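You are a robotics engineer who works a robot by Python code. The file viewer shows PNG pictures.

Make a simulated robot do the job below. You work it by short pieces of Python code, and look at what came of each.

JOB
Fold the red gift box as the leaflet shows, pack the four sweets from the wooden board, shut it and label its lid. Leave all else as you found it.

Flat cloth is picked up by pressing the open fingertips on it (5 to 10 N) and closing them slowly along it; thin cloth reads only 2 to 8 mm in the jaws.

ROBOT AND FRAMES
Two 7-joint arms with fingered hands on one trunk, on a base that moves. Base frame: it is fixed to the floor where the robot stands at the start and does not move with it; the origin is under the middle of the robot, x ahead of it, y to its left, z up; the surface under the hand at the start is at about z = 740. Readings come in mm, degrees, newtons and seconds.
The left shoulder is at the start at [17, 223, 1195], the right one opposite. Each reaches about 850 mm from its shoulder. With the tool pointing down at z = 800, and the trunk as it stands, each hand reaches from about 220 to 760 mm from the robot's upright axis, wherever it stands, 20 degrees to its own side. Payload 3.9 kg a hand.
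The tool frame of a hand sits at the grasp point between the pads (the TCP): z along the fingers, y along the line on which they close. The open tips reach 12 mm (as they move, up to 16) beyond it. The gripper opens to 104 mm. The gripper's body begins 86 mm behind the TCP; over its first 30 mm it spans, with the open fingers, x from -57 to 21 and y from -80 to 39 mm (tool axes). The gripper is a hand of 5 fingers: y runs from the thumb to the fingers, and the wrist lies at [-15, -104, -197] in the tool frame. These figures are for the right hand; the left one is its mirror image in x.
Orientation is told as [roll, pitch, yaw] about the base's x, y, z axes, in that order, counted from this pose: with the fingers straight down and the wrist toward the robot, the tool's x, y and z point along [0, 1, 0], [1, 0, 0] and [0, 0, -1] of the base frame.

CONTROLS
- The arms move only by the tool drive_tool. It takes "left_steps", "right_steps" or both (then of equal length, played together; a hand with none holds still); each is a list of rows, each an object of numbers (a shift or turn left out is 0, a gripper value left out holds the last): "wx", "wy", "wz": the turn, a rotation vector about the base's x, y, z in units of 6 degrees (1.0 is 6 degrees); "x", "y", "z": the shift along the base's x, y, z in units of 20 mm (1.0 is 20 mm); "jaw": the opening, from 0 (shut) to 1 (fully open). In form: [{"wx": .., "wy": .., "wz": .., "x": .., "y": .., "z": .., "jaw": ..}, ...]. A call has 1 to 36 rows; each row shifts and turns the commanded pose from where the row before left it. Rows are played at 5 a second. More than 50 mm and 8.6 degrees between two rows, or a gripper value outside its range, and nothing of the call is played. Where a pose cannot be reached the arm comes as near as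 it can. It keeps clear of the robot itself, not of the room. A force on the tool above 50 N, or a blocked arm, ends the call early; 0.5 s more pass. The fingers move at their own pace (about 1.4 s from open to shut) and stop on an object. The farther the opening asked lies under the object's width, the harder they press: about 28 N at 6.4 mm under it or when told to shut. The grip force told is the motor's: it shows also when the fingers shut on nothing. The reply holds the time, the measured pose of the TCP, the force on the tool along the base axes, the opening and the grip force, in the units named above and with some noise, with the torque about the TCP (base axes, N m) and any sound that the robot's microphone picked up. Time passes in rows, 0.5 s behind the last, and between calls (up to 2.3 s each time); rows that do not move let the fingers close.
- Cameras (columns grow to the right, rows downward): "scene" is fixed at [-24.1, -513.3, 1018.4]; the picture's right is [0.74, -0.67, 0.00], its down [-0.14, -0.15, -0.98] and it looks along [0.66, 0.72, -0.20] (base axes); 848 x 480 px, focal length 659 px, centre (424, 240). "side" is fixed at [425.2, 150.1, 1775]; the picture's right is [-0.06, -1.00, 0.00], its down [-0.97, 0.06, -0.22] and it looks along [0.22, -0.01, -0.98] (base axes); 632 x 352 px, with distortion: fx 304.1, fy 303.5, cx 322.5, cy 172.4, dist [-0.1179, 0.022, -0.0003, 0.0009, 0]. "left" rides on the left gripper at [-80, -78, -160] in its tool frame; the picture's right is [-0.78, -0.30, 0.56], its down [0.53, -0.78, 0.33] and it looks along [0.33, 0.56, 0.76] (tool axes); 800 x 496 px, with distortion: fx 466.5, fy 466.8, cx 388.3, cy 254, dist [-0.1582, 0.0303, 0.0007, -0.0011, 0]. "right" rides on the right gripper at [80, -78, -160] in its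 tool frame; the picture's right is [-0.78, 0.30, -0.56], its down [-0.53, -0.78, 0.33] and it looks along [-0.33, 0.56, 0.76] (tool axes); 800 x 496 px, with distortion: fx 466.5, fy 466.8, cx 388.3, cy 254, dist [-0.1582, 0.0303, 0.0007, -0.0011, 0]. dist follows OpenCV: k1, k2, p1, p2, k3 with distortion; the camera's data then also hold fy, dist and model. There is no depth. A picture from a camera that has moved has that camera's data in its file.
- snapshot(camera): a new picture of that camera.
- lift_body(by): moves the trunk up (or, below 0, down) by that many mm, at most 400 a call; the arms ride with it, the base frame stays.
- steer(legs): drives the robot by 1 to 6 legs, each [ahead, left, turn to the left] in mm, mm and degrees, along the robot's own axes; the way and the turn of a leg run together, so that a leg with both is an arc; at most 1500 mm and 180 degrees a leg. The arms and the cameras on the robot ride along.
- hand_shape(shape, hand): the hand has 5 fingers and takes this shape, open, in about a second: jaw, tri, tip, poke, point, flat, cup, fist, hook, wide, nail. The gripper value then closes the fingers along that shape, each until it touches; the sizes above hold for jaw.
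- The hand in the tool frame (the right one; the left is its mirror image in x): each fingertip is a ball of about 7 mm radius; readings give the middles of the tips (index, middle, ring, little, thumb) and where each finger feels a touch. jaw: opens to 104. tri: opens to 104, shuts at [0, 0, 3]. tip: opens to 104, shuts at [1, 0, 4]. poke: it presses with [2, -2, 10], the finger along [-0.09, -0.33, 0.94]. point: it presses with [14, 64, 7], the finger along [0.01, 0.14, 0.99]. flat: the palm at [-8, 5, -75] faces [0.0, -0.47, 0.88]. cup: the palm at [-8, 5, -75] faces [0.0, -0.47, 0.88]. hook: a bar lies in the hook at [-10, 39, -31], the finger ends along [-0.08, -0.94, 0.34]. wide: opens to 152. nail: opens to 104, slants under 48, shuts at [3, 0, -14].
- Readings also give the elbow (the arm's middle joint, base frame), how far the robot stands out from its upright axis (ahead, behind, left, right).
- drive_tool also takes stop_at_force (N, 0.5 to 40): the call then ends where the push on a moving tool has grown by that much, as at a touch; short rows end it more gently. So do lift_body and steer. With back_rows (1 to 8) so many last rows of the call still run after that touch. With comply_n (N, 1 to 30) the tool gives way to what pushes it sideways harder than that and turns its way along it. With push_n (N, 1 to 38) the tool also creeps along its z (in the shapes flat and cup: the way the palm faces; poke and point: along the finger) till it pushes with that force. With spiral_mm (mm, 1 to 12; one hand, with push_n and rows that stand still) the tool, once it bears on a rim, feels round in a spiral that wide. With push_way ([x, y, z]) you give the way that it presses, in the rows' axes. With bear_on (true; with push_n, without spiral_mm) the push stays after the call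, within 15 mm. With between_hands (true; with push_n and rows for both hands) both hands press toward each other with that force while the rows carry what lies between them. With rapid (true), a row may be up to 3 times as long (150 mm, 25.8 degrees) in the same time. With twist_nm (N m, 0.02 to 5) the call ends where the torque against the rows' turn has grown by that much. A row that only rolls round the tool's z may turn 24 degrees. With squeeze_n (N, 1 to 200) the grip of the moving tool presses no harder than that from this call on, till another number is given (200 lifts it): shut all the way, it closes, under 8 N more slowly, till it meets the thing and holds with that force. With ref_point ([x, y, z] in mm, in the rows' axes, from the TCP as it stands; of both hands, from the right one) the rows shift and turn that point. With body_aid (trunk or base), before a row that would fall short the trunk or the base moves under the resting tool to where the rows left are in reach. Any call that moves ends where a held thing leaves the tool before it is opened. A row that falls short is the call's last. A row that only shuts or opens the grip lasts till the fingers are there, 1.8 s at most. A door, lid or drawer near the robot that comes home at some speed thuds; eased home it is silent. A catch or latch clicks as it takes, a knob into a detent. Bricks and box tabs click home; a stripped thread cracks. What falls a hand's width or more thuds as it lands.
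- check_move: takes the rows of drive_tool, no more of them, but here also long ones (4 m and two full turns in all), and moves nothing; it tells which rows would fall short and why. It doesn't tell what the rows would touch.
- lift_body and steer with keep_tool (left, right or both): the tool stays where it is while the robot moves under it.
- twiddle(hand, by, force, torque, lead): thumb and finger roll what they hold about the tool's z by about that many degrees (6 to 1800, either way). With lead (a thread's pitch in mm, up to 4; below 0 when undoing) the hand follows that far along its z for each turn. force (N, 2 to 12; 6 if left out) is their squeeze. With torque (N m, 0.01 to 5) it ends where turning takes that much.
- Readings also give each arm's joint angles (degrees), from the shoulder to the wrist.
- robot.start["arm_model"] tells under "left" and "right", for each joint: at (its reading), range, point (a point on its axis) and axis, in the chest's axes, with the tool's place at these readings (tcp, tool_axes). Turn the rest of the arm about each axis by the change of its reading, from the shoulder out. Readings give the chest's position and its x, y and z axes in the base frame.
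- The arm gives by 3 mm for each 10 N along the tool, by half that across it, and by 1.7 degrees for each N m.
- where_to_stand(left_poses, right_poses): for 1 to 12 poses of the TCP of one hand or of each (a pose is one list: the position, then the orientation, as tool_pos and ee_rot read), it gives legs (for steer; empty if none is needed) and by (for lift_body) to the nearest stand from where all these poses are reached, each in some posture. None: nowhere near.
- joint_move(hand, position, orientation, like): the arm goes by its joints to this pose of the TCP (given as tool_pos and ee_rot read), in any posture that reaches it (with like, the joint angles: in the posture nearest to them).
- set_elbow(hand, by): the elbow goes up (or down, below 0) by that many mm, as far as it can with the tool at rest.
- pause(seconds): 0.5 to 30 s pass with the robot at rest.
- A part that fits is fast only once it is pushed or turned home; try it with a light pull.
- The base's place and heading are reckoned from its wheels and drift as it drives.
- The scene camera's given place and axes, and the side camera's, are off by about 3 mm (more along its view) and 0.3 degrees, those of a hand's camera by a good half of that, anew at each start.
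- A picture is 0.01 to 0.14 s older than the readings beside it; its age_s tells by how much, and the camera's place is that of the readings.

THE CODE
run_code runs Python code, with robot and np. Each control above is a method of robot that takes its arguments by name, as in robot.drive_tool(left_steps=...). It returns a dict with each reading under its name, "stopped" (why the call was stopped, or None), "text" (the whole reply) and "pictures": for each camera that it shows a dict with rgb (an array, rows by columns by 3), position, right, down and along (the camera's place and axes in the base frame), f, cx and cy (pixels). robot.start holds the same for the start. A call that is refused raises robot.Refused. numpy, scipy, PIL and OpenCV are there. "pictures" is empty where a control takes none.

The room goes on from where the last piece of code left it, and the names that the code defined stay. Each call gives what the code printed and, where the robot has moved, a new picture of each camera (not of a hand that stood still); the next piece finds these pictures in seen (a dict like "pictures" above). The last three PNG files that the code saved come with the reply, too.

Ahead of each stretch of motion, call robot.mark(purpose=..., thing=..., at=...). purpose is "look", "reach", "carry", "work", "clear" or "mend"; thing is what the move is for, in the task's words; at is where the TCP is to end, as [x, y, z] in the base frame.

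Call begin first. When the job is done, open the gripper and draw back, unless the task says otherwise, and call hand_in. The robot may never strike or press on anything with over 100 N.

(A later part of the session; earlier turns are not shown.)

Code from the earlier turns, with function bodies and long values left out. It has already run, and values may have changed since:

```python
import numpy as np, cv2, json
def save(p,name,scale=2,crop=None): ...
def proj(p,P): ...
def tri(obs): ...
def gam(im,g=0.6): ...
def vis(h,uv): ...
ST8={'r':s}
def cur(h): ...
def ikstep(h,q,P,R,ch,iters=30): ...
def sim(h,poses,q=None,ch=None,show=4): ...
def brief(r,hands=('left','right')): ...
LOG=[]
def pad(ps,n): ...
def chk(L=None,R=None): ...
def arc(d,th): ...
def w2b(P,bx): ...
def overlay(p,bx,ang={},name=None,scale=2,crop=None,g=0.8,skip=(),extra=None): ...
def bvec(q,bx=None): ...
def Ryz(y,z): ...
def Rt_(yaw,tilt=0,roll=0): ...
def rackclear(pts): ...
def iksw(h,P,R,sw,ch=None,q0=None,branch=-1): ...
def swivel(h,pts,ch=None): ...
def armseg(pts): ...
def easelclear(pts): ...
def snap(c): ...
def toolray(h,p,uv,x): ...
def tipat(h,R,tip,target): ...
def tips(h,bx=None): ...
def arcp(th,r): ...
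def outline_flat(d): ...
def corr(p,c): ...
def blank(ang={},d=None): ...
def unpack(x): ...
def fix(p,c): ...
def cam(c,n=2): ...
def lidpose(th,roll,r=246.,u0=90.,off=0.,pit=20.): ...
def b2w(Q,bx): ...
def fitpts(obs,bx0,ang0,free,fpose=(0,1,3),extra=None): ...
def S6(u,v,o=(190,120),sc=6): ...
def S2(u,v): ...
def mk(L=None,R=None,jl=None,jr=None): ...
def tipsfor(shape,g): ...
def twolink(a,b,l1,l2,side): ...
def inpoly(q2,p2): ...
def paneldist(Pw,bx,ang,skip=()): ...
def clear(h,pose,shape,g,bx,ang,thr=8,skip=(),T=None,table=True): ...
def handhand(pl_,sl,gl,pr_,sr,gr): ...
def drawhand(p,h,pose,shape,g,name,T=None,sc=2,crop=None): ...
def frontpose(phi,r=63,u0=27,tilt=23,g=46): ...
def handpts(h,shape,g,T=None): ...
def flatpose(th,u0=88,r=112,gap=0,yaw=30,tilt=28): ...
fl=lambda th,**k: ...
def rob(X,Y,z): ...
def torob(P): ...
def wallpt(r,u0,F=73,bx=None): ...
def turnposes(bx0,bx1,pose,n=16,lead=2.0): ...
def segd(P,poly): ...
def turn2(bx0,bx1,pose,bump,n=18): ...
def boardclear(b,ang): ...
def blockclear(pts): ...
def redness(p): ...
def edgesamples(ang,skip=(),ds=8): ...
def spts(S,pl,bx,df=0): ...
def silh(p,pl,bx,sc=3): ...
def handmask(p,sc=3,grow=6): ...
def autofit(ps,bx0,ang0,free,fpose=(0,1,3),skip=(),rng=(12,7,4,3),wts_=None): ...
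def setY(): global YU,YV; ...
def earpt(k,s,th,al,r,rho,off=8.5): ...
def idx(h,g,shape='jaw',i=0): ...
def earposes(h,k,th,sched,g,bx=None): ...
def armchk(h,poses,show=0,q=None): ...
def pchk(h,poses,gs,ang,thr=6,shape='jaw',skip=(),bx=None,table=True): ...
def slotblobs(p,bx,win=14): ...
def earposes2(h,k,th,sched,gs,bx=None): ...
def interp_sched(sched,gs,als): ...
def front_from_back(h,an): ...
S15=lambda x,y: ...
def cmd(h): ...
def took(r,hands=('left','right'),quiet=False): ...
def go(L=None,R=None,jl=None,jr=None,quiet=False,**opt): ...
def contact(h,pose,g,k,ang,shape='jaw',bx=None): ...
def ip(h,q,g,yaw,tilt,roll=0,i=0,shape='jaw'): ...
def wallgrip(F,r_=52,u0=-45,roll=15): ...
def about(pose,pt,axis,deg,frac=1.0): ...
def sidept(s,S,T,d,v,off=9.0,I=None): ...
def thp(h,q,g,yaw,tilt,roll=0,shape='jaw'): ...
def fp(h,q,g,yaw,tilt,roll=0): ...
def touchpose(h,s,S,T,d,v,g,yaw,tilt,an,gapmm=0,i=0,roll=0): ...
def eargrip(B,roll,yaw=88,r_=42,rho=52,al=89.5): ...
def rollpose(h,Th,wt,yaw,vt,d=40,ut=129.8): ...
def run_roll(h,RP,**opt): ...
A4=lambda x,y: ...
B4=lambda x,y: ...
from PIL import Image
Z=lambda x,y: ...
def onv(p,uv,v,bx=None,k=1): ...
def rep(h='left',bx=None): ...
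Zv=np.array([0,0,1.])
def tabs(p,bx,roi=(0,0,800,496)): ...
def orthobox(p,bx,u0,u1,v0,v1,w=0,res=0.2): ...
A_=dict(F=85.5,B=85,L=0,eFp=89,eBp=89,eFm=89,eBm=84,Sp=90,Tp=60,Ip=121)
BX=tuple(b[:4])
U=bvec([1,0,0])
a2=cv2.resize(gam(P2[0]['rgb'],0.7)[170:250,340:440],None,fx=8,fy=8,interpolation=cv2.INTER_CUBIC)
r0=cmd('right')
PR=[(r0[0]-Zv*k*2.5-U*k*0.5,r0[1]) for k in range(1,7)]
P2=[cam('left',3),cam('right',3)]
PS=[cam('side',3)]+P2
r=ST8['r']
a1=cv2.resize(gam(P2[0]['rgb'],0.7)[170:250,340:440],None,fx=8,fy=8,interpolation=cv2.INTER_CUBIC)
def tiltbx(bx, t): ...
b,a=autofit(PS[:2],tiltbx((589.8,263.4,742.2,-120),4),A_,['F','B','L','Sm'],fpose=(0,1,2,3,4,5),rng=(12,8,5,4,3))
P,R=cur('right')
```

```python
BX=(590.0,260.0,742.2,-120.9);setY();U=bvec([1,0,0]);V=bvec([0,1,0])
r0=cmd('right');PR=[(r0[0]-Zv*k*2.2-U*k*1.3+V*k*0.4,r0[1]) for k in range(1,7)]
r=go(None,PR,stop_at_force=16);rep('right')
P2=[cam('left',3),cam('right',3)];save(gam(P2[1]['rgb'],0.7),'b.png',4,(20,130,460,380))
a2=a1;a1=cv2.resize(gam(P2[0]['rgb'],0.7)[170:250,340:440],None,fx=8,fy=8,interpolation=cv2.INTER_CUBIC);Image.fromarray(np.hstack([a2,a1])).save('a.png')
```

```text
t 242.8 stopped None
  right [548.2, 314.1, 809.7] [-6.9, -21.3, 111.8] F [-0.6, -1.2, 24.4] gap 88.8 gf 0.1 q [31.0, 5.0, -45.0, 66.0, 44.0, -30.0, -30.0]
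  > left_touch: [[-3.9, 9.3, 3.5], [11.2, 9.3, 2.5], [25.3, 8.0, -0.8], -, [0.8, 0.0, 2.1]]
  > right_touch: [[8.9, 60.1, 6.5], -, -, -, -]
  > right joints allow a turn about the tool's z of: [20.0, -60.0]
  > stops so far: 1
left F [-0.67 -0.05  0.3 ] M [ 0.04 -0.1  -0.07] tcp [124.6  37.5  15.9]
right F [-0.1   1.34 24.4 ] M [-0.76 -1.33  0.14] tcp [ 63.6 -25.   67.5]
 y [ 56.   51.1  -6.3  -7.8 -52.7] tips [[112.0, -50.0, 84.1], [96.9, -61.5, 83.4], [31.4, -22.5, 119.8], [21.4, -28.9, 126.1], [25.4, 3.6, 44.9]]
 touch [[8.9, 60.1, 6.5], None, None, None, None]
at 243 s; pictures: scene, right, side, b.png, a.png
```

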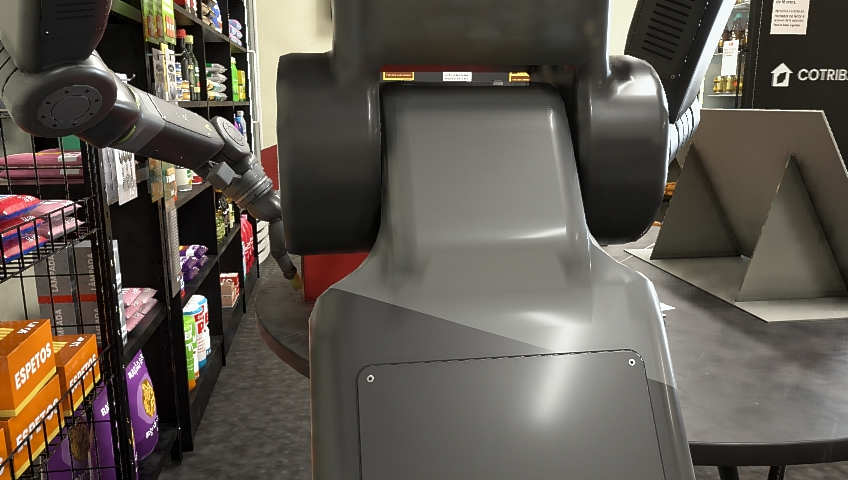

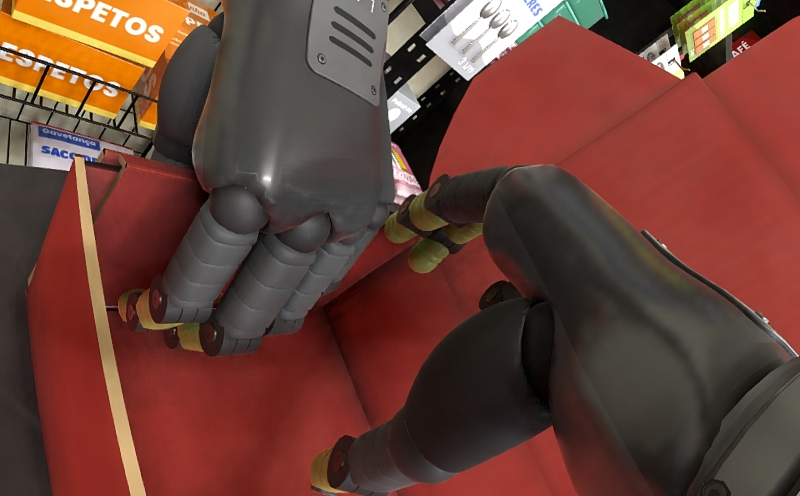

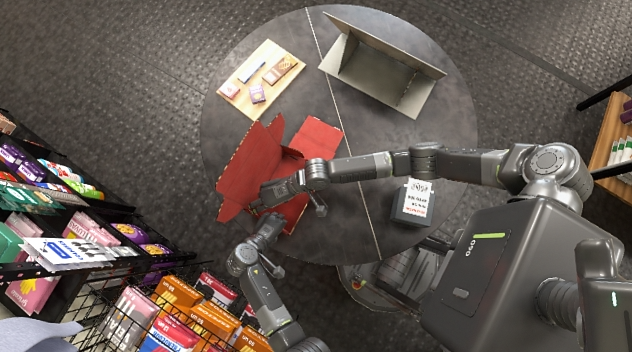

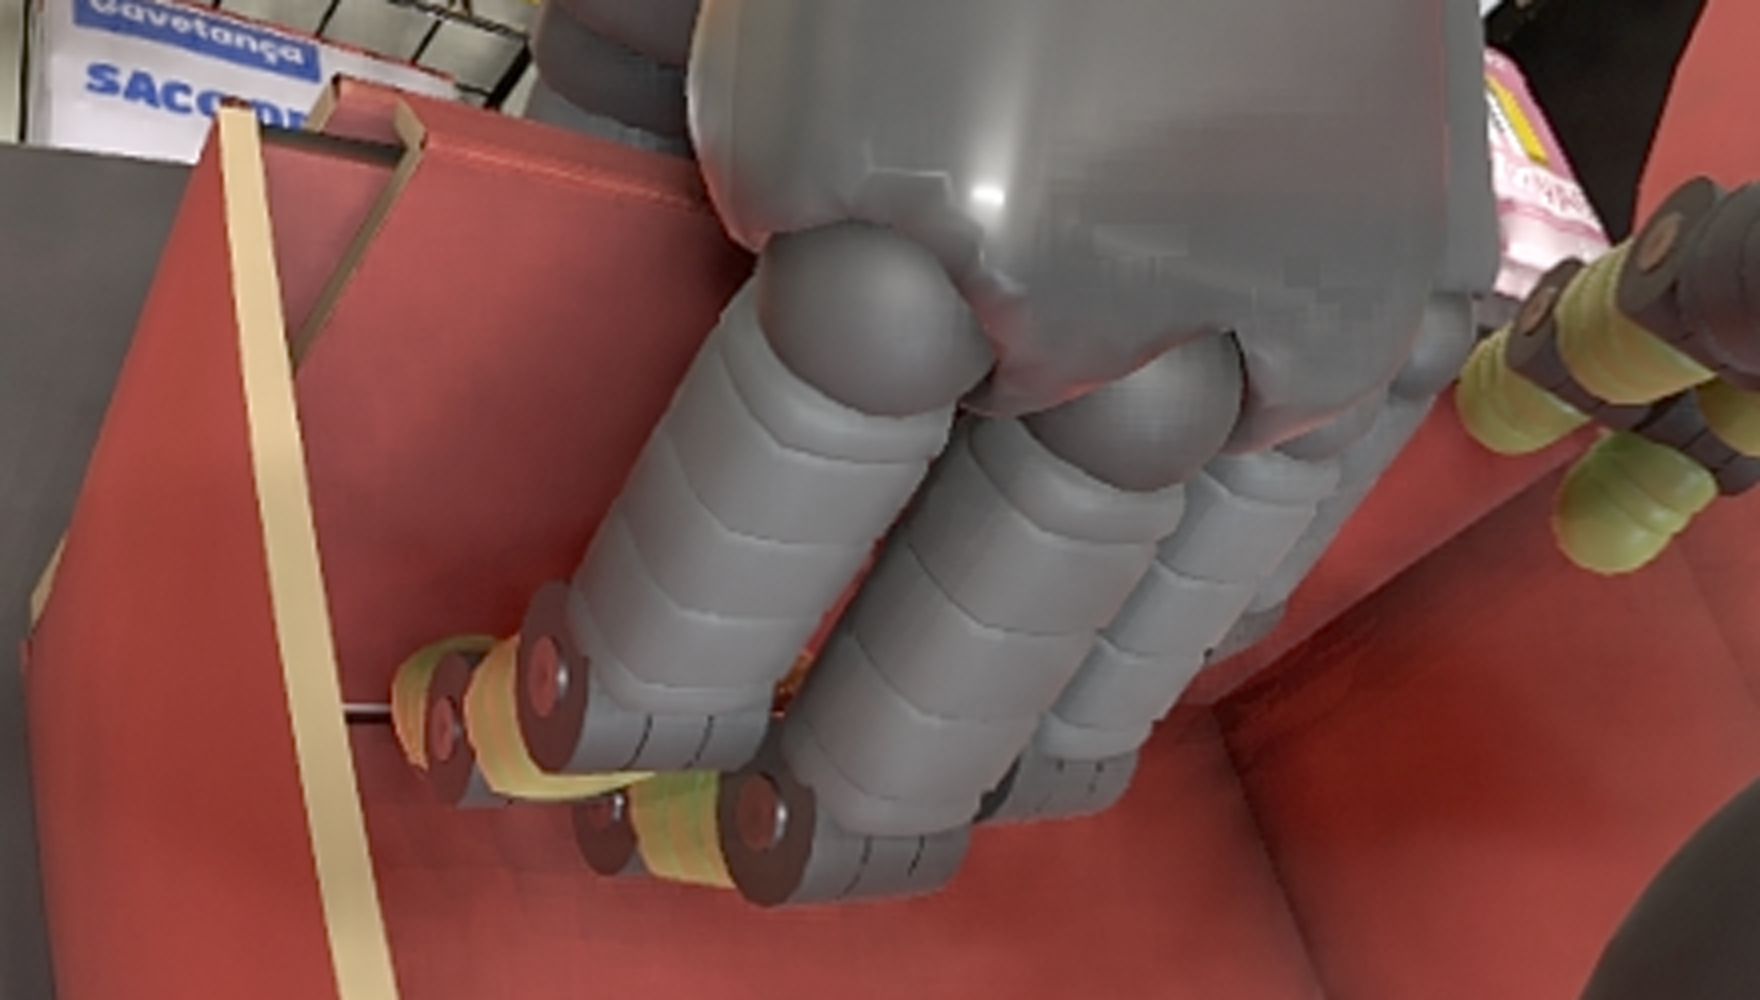

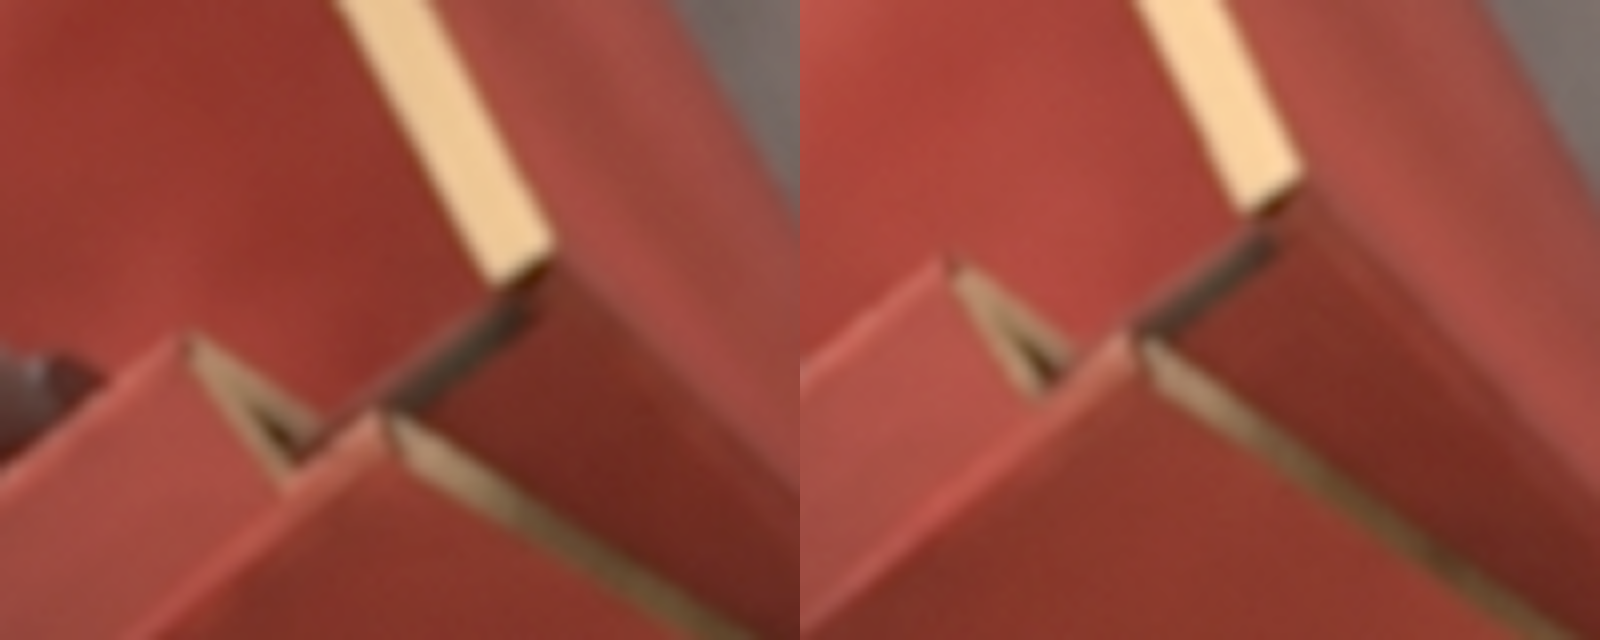

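```python
l0=cmd('left')
robot.mark(purpose='work',thing='left inner wall of the gift box, tabs into the slots',at=l0[0].tolist())
r=go([l0]*4,None,jl=0,squeeze_n=4);rep('left');print(tips('right')[0])
P2=[cam('left',3),cam('right',3)];save(gam(P2[1]['rgb'],0.7),'b.png',4,(20,130,460,380))
a2=a1;a1=cv2.resize(gam(P2[0]['rgb'],0.7)[170:250,340:440],None,fx=8,fy=8,interpolation=cv2.INTER_CUBIC);Image.fromarray(np.hstack([a2,a1])).save('a.png')
```

```text
t 244.7 stopped None
  left [464.3, 292.4, 758.8] [0.1, -2.0, -33.6] F [0.4, -2.1, -0.1] gap 12.1 gf 3.9 q [41.0, 26.0, -55.0, 58.0, -91.0, 63.0, 99.0]
  > left_mean force: [0.65, -0.47, 0.01]
  > left_touch: [[-7.4, 9.2, 4.1], [10.7, 8.5, 2.9], -, -, [-0.1, -0.4, 2.7]]
  > right_mean force: [-2.27, 1.17, 25.73]
  > right_touch: [[11.1, 57.4, 9.0], -, -, -, -]
  > left joints allow a turn about the tool's z of: [40.0, -50.0]
  > stops so far: 1
left F [-1.42  1.6  -0.1 ] M [ 0.04 -0.02  0.05] tcp [124.5  36.8  16.6]
right F [ 4.68 -1.39 26.7 ] M [-0.7  -1.23  0.1 ] tcp [ 66.3 -25.5  69.7]
 y [14.9 15.  16.1 16.4 -6.9] tips [[109.8, 44.9, 12.6], [108.9, 27.1, 14.6], [107.1, 9.0, 16.9], [106.6, -5.2, 29.8], [131.4, 37.3, 14.7]]
 touch [[-7.4, 9.2, 4.1], [10.7, 8.5, 2.9], None, None, [-0.1, -0.4, 2.7]]
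[111.1 -49.7  84.3]
at 245 s; pictures: scene, side, b.png, a.png
```

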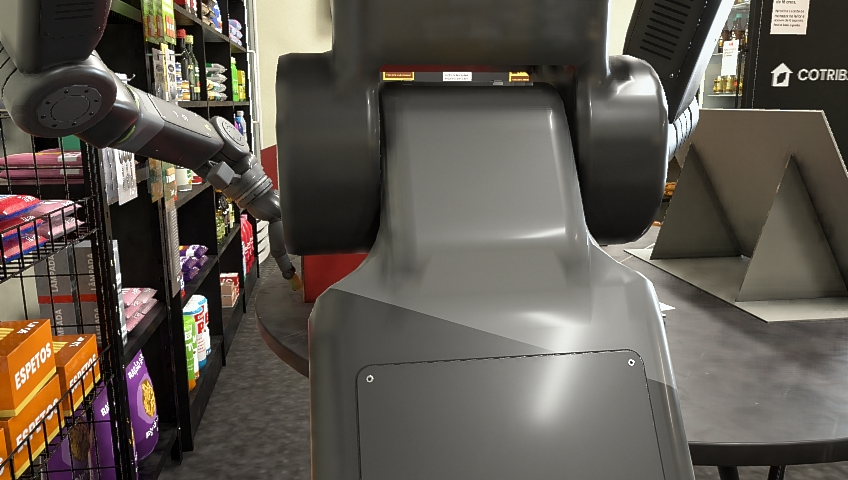

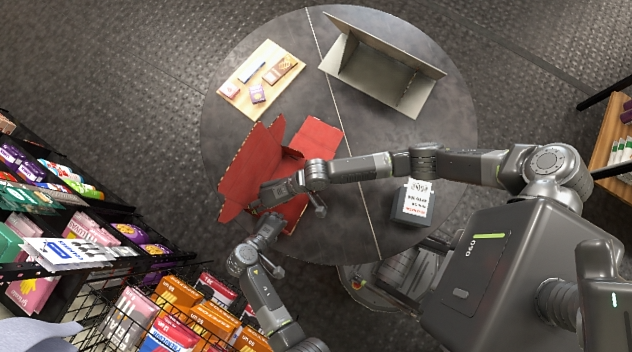

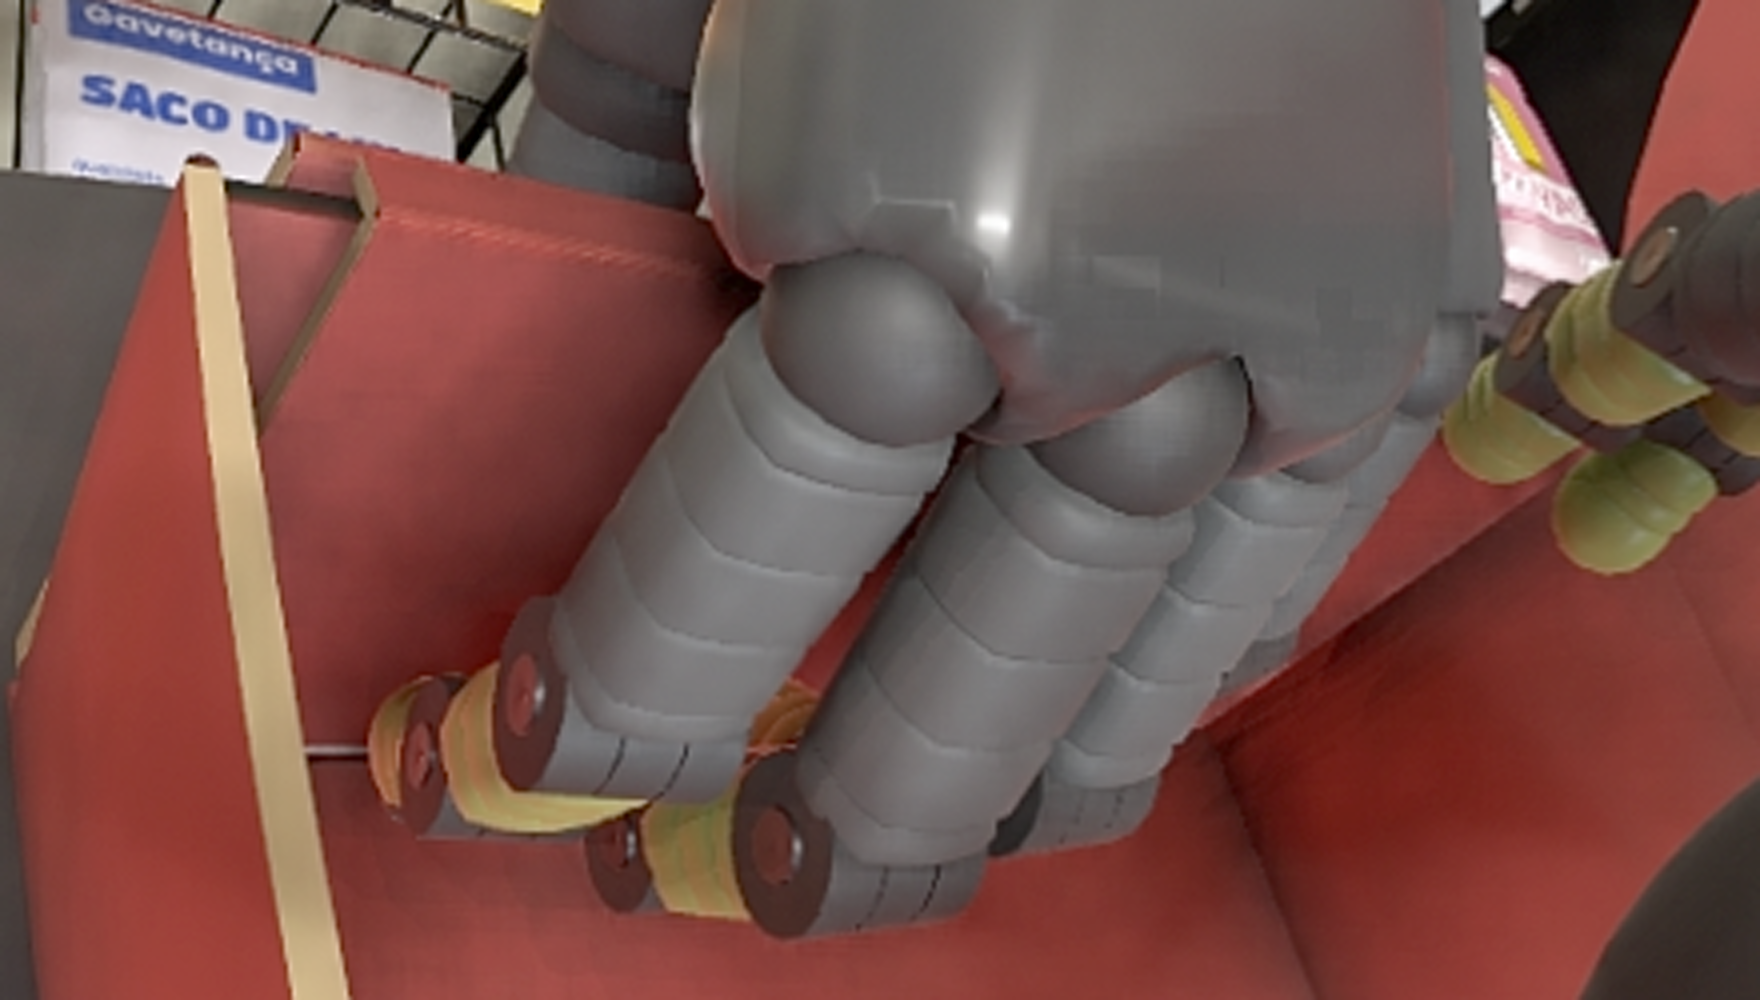

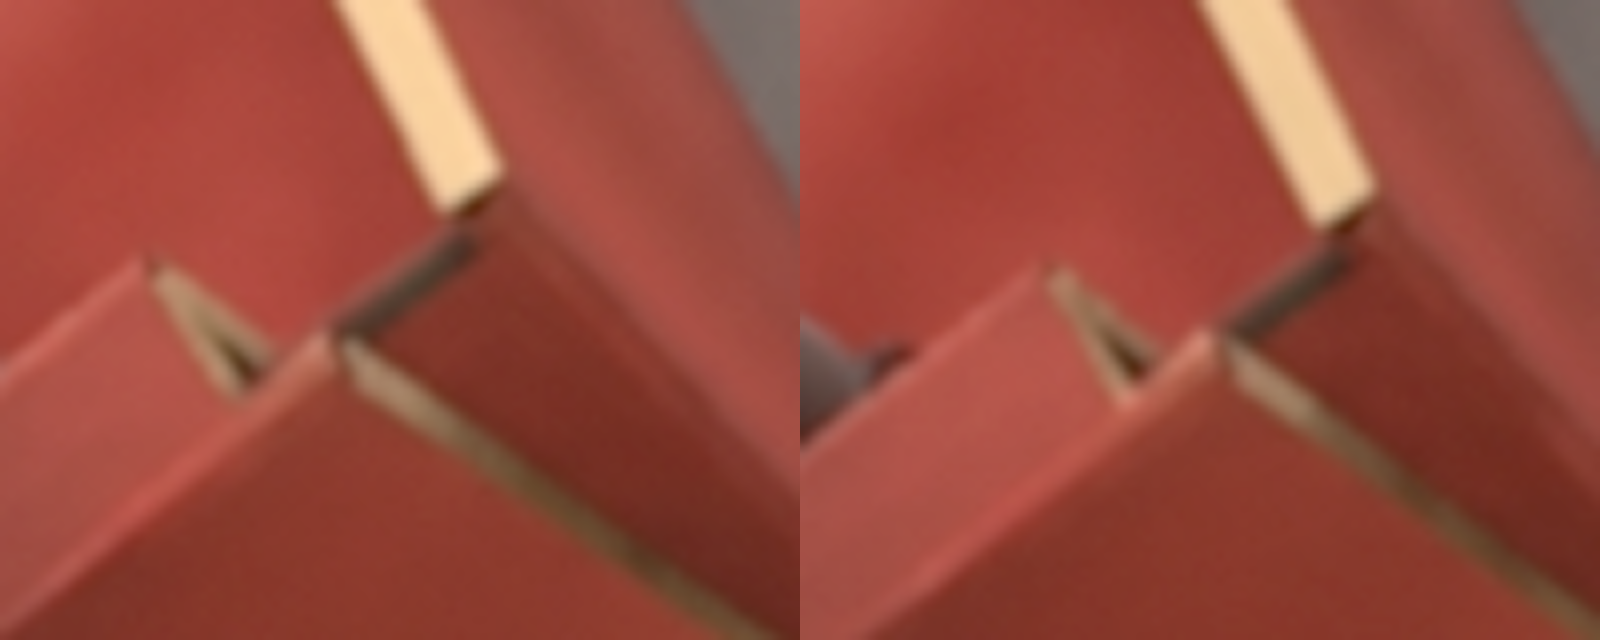

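```python
PS=[cam('side',3),cam('left',6),cam('right',6)]
b,a=autofit(PS[:2],(590,260,742.2,-120.9),A_,['F','B','L'],rng=(12,8,5,4,3))
save(gam(PS[2]['rgb'],0.7),'a.png',20,(60,150,130,200))
save(gam(PS[1]['rgb'],0.7),'b.png',20,(355,185,425,235))
save(gam(PS[2]['rgb'],0.6),'c.png',20,(80,295,140,335))
```

```text
pose [ 588.5  259.1  742.2 -121.7    0.     0. ] {'F': 86.6, 'B': 85.2, 'L': -0.4} sd [0.5 0.3 0.1 0.9 0.8 1.1] n [235, 90] med 0.67
at 245 s; pictures: a.png, b.png, c.png
```

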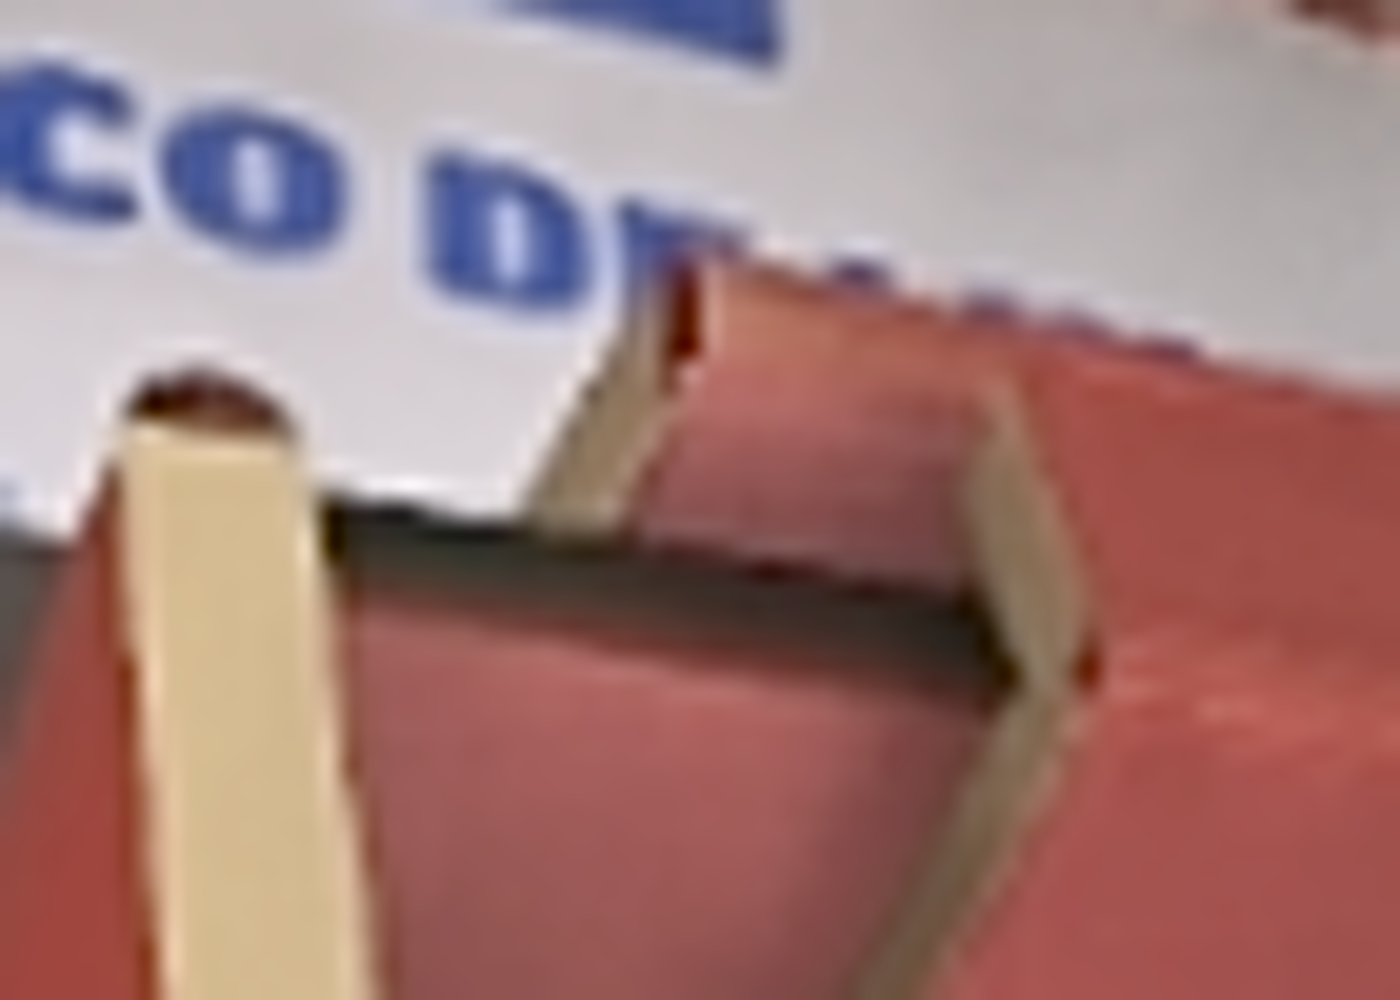

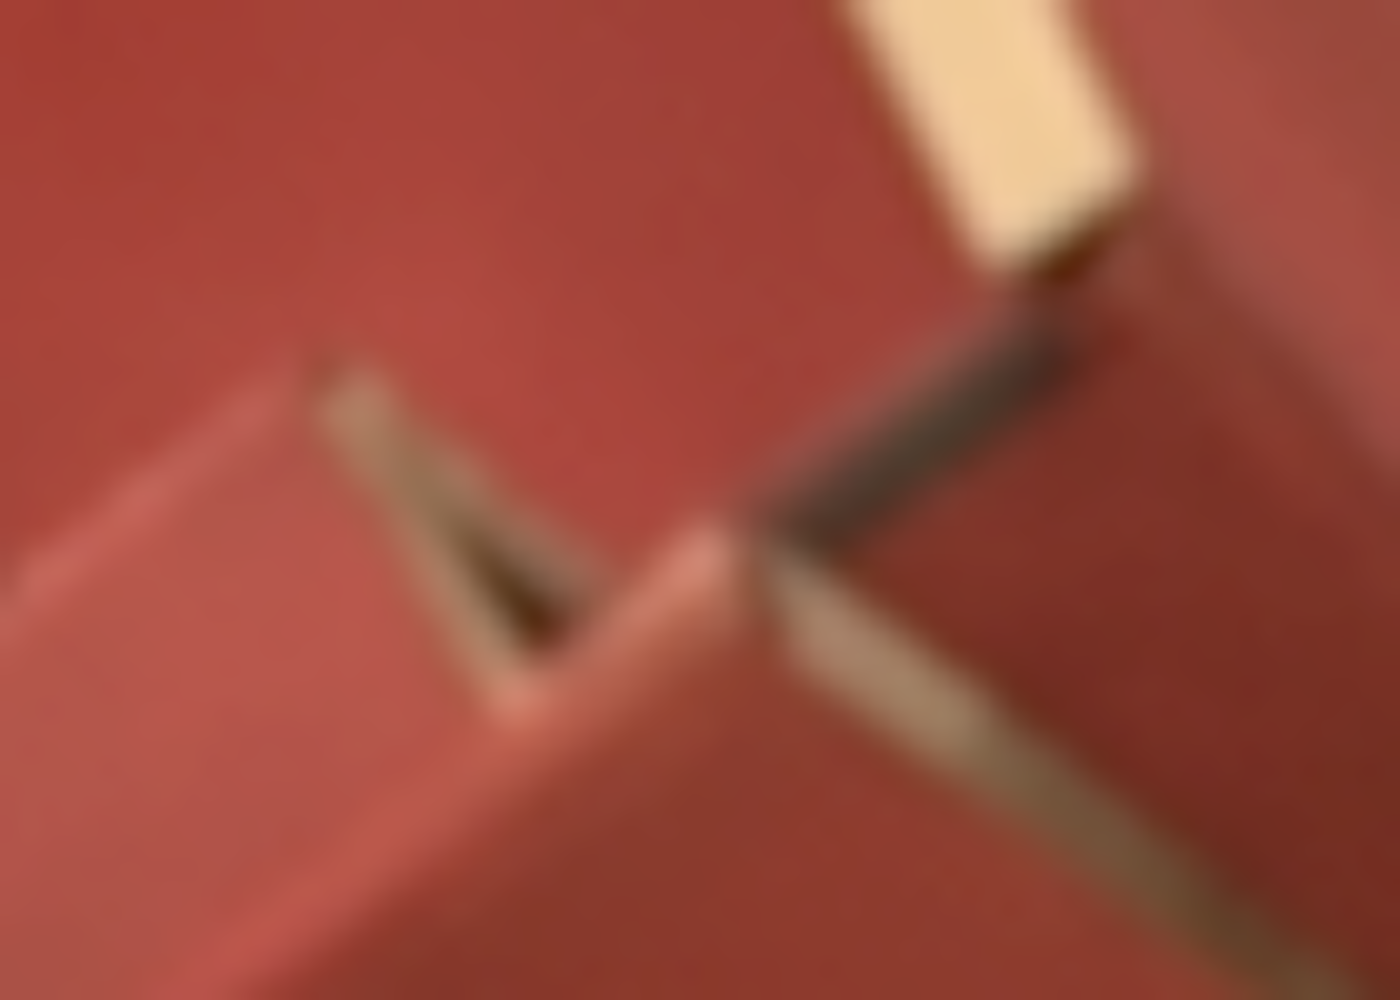

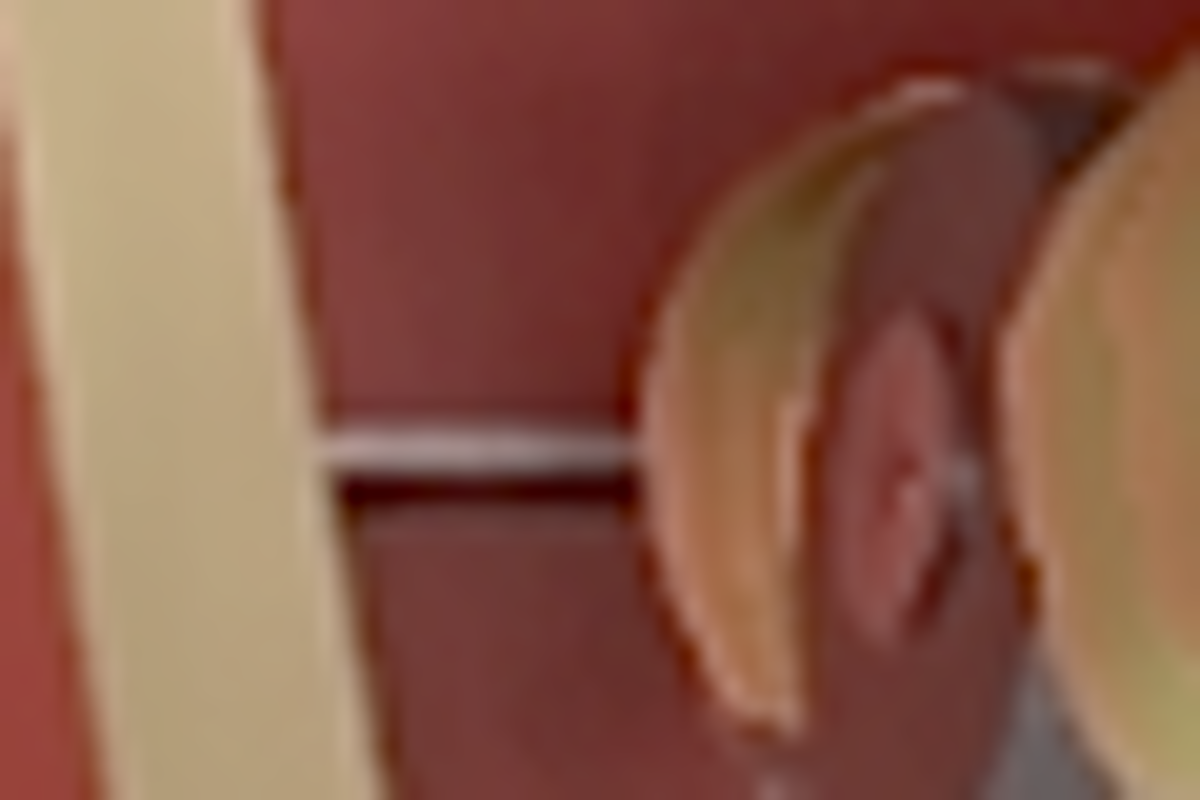

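```python
ZR=lambda x,y:np.array([60+(x+.5)/20-.5,150+(y+.5)/20-.5]);ZL=lambda x,y:np.array([355+(x+.5)/20-.5,185+(y+.5)/20-.5])
for nm,pr,pl_ in [('Stop',(675,315),(760,575)),('strip out',(990,425),(535,690)),('strip in',(1060,665),(345,395)),('Fcorner',(205,430),(1065,215))]:
    X,e=tri([(PS[2],ZR(*pr)),(PS[1],ZL(*pl_))]);print(nm,w2b(X,b).round(1),np.round(e,1),'right only',onv(PS[2],ZR(*pr),w2b(X,b)[1],b).round(1))
print('camR',w2b(np.array(PS[2]['position'],float),b).round(1))
ZC=lambda x,y:np.array([80+(x+.5)/20-.5,295+(y+.5)/20-.5])
for nm,q in [('white c',(480,450)),('white top',(480,420)),('white bot',(480,478)),('slot near rim',(480,515))]: print(nm,onv(PS[2],ZC(*q),0,b,2).round(1))
P,R=cur('right');print(w2b(P+R@np.array(ST8['r']['right_touch'][0]),b).round(1),tips('right',b)[0])
```

```text
Stop [120.2  79.   77.7] [0.7 0.7] right only [118.8  79.   79.4]
strip out [119.2  74.9  77.8] [0.9 0.9] right only [117.6  74.9  79.8]
strip in [113.8  74.8  79.2] [0.6 0.6] right only [112.7  74.8  80.6]
Fcorner [117.5  85.1  76.8] [0.7 0.7] right only [116.   85.1  78.5]
camR [ 24.5 124.4 176.5]
white c [113.7  47.4   0. ]
white top [114.4  47.3   0. ]
white bot [113.1  47.5   0. ]
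slot near rim [112.3  47.7   0. ]
[117.6 -52.2  81.3] [111.  -49.8  84.3]
at 245 s; pictures: none, as the robot has not moved
```

```python
print(set(k for r_ in LOG for k in r_.keys()))
print([ (r_['time'],l) for r_ in LOG for l in r_['text'].split('\n') if 'ound' in l or 'click' in l or 'heard' in l])
Z4=lambda x,y:np.array([20+(x+.5)/4-.5,130+(y+.5)/4-.5])
for q in [(380,214),(550,245),(700,272)]: print('inner',onv(PS[2],Z4(*q),81.0,b,2).round(1))
for q in [(310,137),(500,170),(685,205)]: print('outer',onv(PS[2],Z4(*q),80.0,b,2).round(1))
P,R=cur('right');T=np.array(ST8['r']['right_fingertips']);print(T[0],ST8['r']['right_touch'][0])
im=gam(PS[2]['rgb'],0.6);crop=(350,180,450,280);s=10
im=cv2.resize(im[crop[1]:crop[3],crop[0]:crop[2]],None,fx=s,fy=s,interpolation=cv2.INTER_CUBIC)
for X,c in [(P+R@T[0],(0,255,255)),(P+R@np.array(ST8['r']['right_touch'][0]),(255,255,255))]:
    uv=(proj(PS[2],X[None])[0]-crop[:2]+.5)*s;cv2.circle(im,tuple(int(x) for x in uv),4,c,-1)
for u_,w_ in ((112.7,80.6),(118.8,79.4)):
    for v_ in np.arange(-76,-20,2.):
        uv=(proj(PS[2],b2w([[u_,v_,w_]],b))[0]-crop[:2]+.5)*s;cv2.circle(im,tuple(int(x) for x in uv),1,(0,255,0),-1)
Image.fromarray(im).save('a.png')
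```

```text
{'chest position', 'left_still pressing with', 'the left forearm leant on something, up to 23 N', 'left_moment', 'right_moment', 'the left forearm leant on something, up to 16 N', 'stopped', 'left_ee_rot', 'trunk travel left (down, up)', 'right_wrist_force', 'left_elbow', 'left_touch', 'right_elbow', 'right_shape', 'left_shape', 'stopped in row 10 (left hand)', 'left_mean force', 'right_finger_force', 'right_joint angles', 'robot x, y, heading', "right joints allow a turn about the tool's z of", 'left_joint angles', 'stopped in row 6 (left hand)', 'stops so far', 'left_finger_gap', 'right_touch', 'right_fingertips', 'right_tool_pos', 'left_fingertips', 'right_mean force', 'right_ee_rot', 'left_finger_force', 'left_tool_pos', 'right_still pressing with', "left joints allow a turn about the tool's z of", 'stopped in row 5 (left hand)', 'right_finger_gap', 'text', 'chest axes', 'stands out', 'left_wrist_force', 'time'}
[]
inner [112.4  74.5  81. ]
inner [112.4  62.1  81. ]
inner [112.5  49.9  81. ]
outer [119.1  78.1  80. ]
outer [119.7  64.2  80. ]
outer [120.2  48.8  80. ]
[ 8.5 52.2  4. ] [11.1, 57.4, 9.0]
at 245 s; pictures: a.png
```

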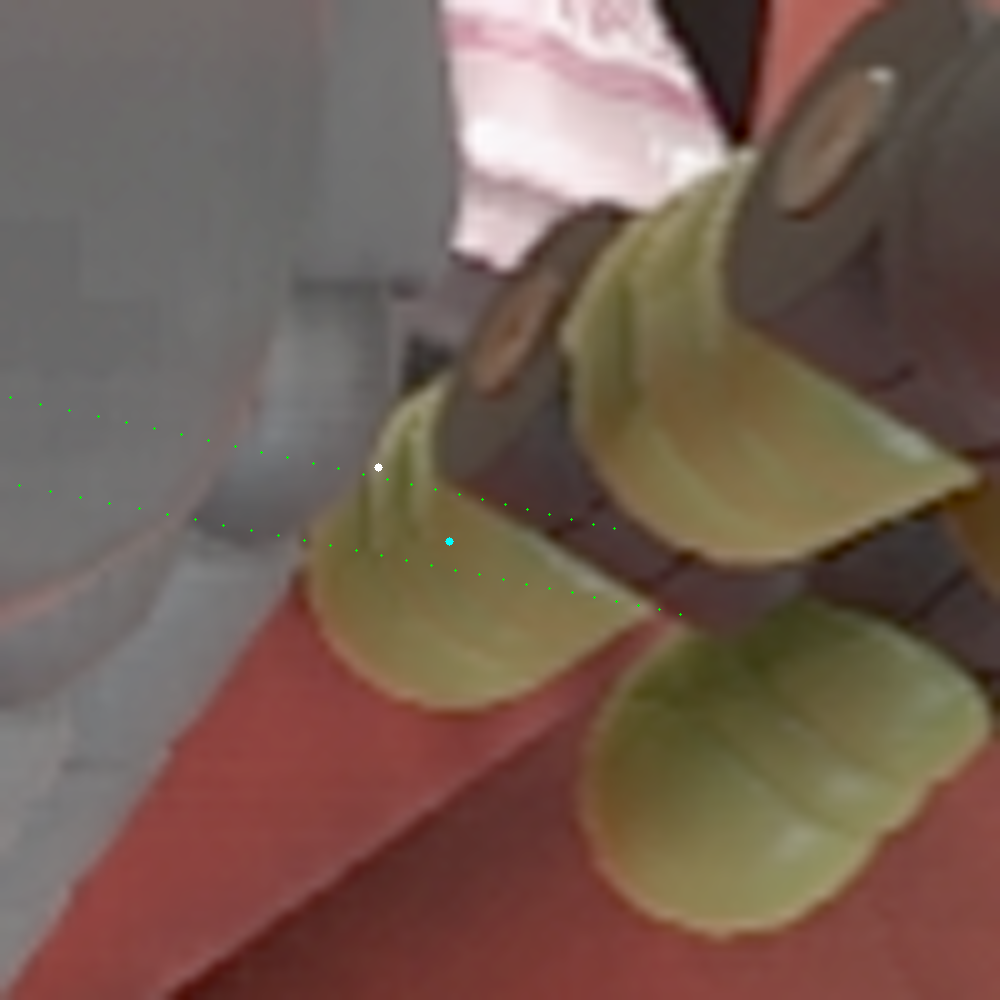

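```python
BX=tuple(b[:4]);setY();U=bvec([1,0,0]);V=bvec([0,1,0])
l0=cmd('left')
robot.mark(purpose='work',thing='left inner wall of the gift box, tabs into the slots',at=(l0[0]-Zv*3).tolist())
piv=b2w([123,38,14],BX)
PL=[l0,l0]+[(about(l0,piv,V,-k*1.2)[0]-Zv*k*2.0,about(l0,piv,V,-k*1.2)[1]) for k in range(1,7)]
r=go(PL,None,jl=0,squeeze_n=200,stop_at_force=26);rep('left');print(tips('right')[0])
P2=[cam('left',3),cam('right',3)];save(gam(P2[1]['rgb'],0.7),'b.png',4,(20,130,460,380))
```

```text
t 246.7 stopped None
  left [466.0, 292.5, 757.2] [0.5, 4.3, -33.8] F [-6.5, -4.5, 21.5] gap 10.8 gf 28.1 q [44.0, 25.0, -59.0, 59.0, -97.0, 62.0, 106.0]
  > left_touch: [[-5.4, 10.5, 2.9], [10.6, 9.4, 2.6], [26.4, 8.8, 0.2], -, [-0.3, 0.3, 0.6]]
  > right_touch: [[11.9, 57.7, 9.0], -, -, -, -]
  > left joints allow a turn about the tool's z of: [40.0, -60.0]
  > stops so far: 1
left F [ 3.17  7.24 21.5 ] M [-0.03  0.16 -0.17] tcp [121.8  35.9  15. ]
right F [ 5.44 -4.05 23.3 ] M [-0.61 -1.21 -0.04] tcp [ 65.3 -26.3  68.4]
 y [13.5 12.8 13.4 14.1 -4.8] tips [[108.7, 41.1, 11.7], [108.8, 25.6, 12.1], [107.4, 9.6, 15.4], [105.2, -6.6, 27.4], [126.8, 36.6, 13.3]]
 touch [[-5.4, 10.5, 2.9], [10.6, 9.4, 2.6], [26.4, 8.8, 0.2], None, [-0.3, 0.3, 0.6]]
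[110.7 -51.5  83.4]
at 247 s; pictures: scene, left, side, b.png
```

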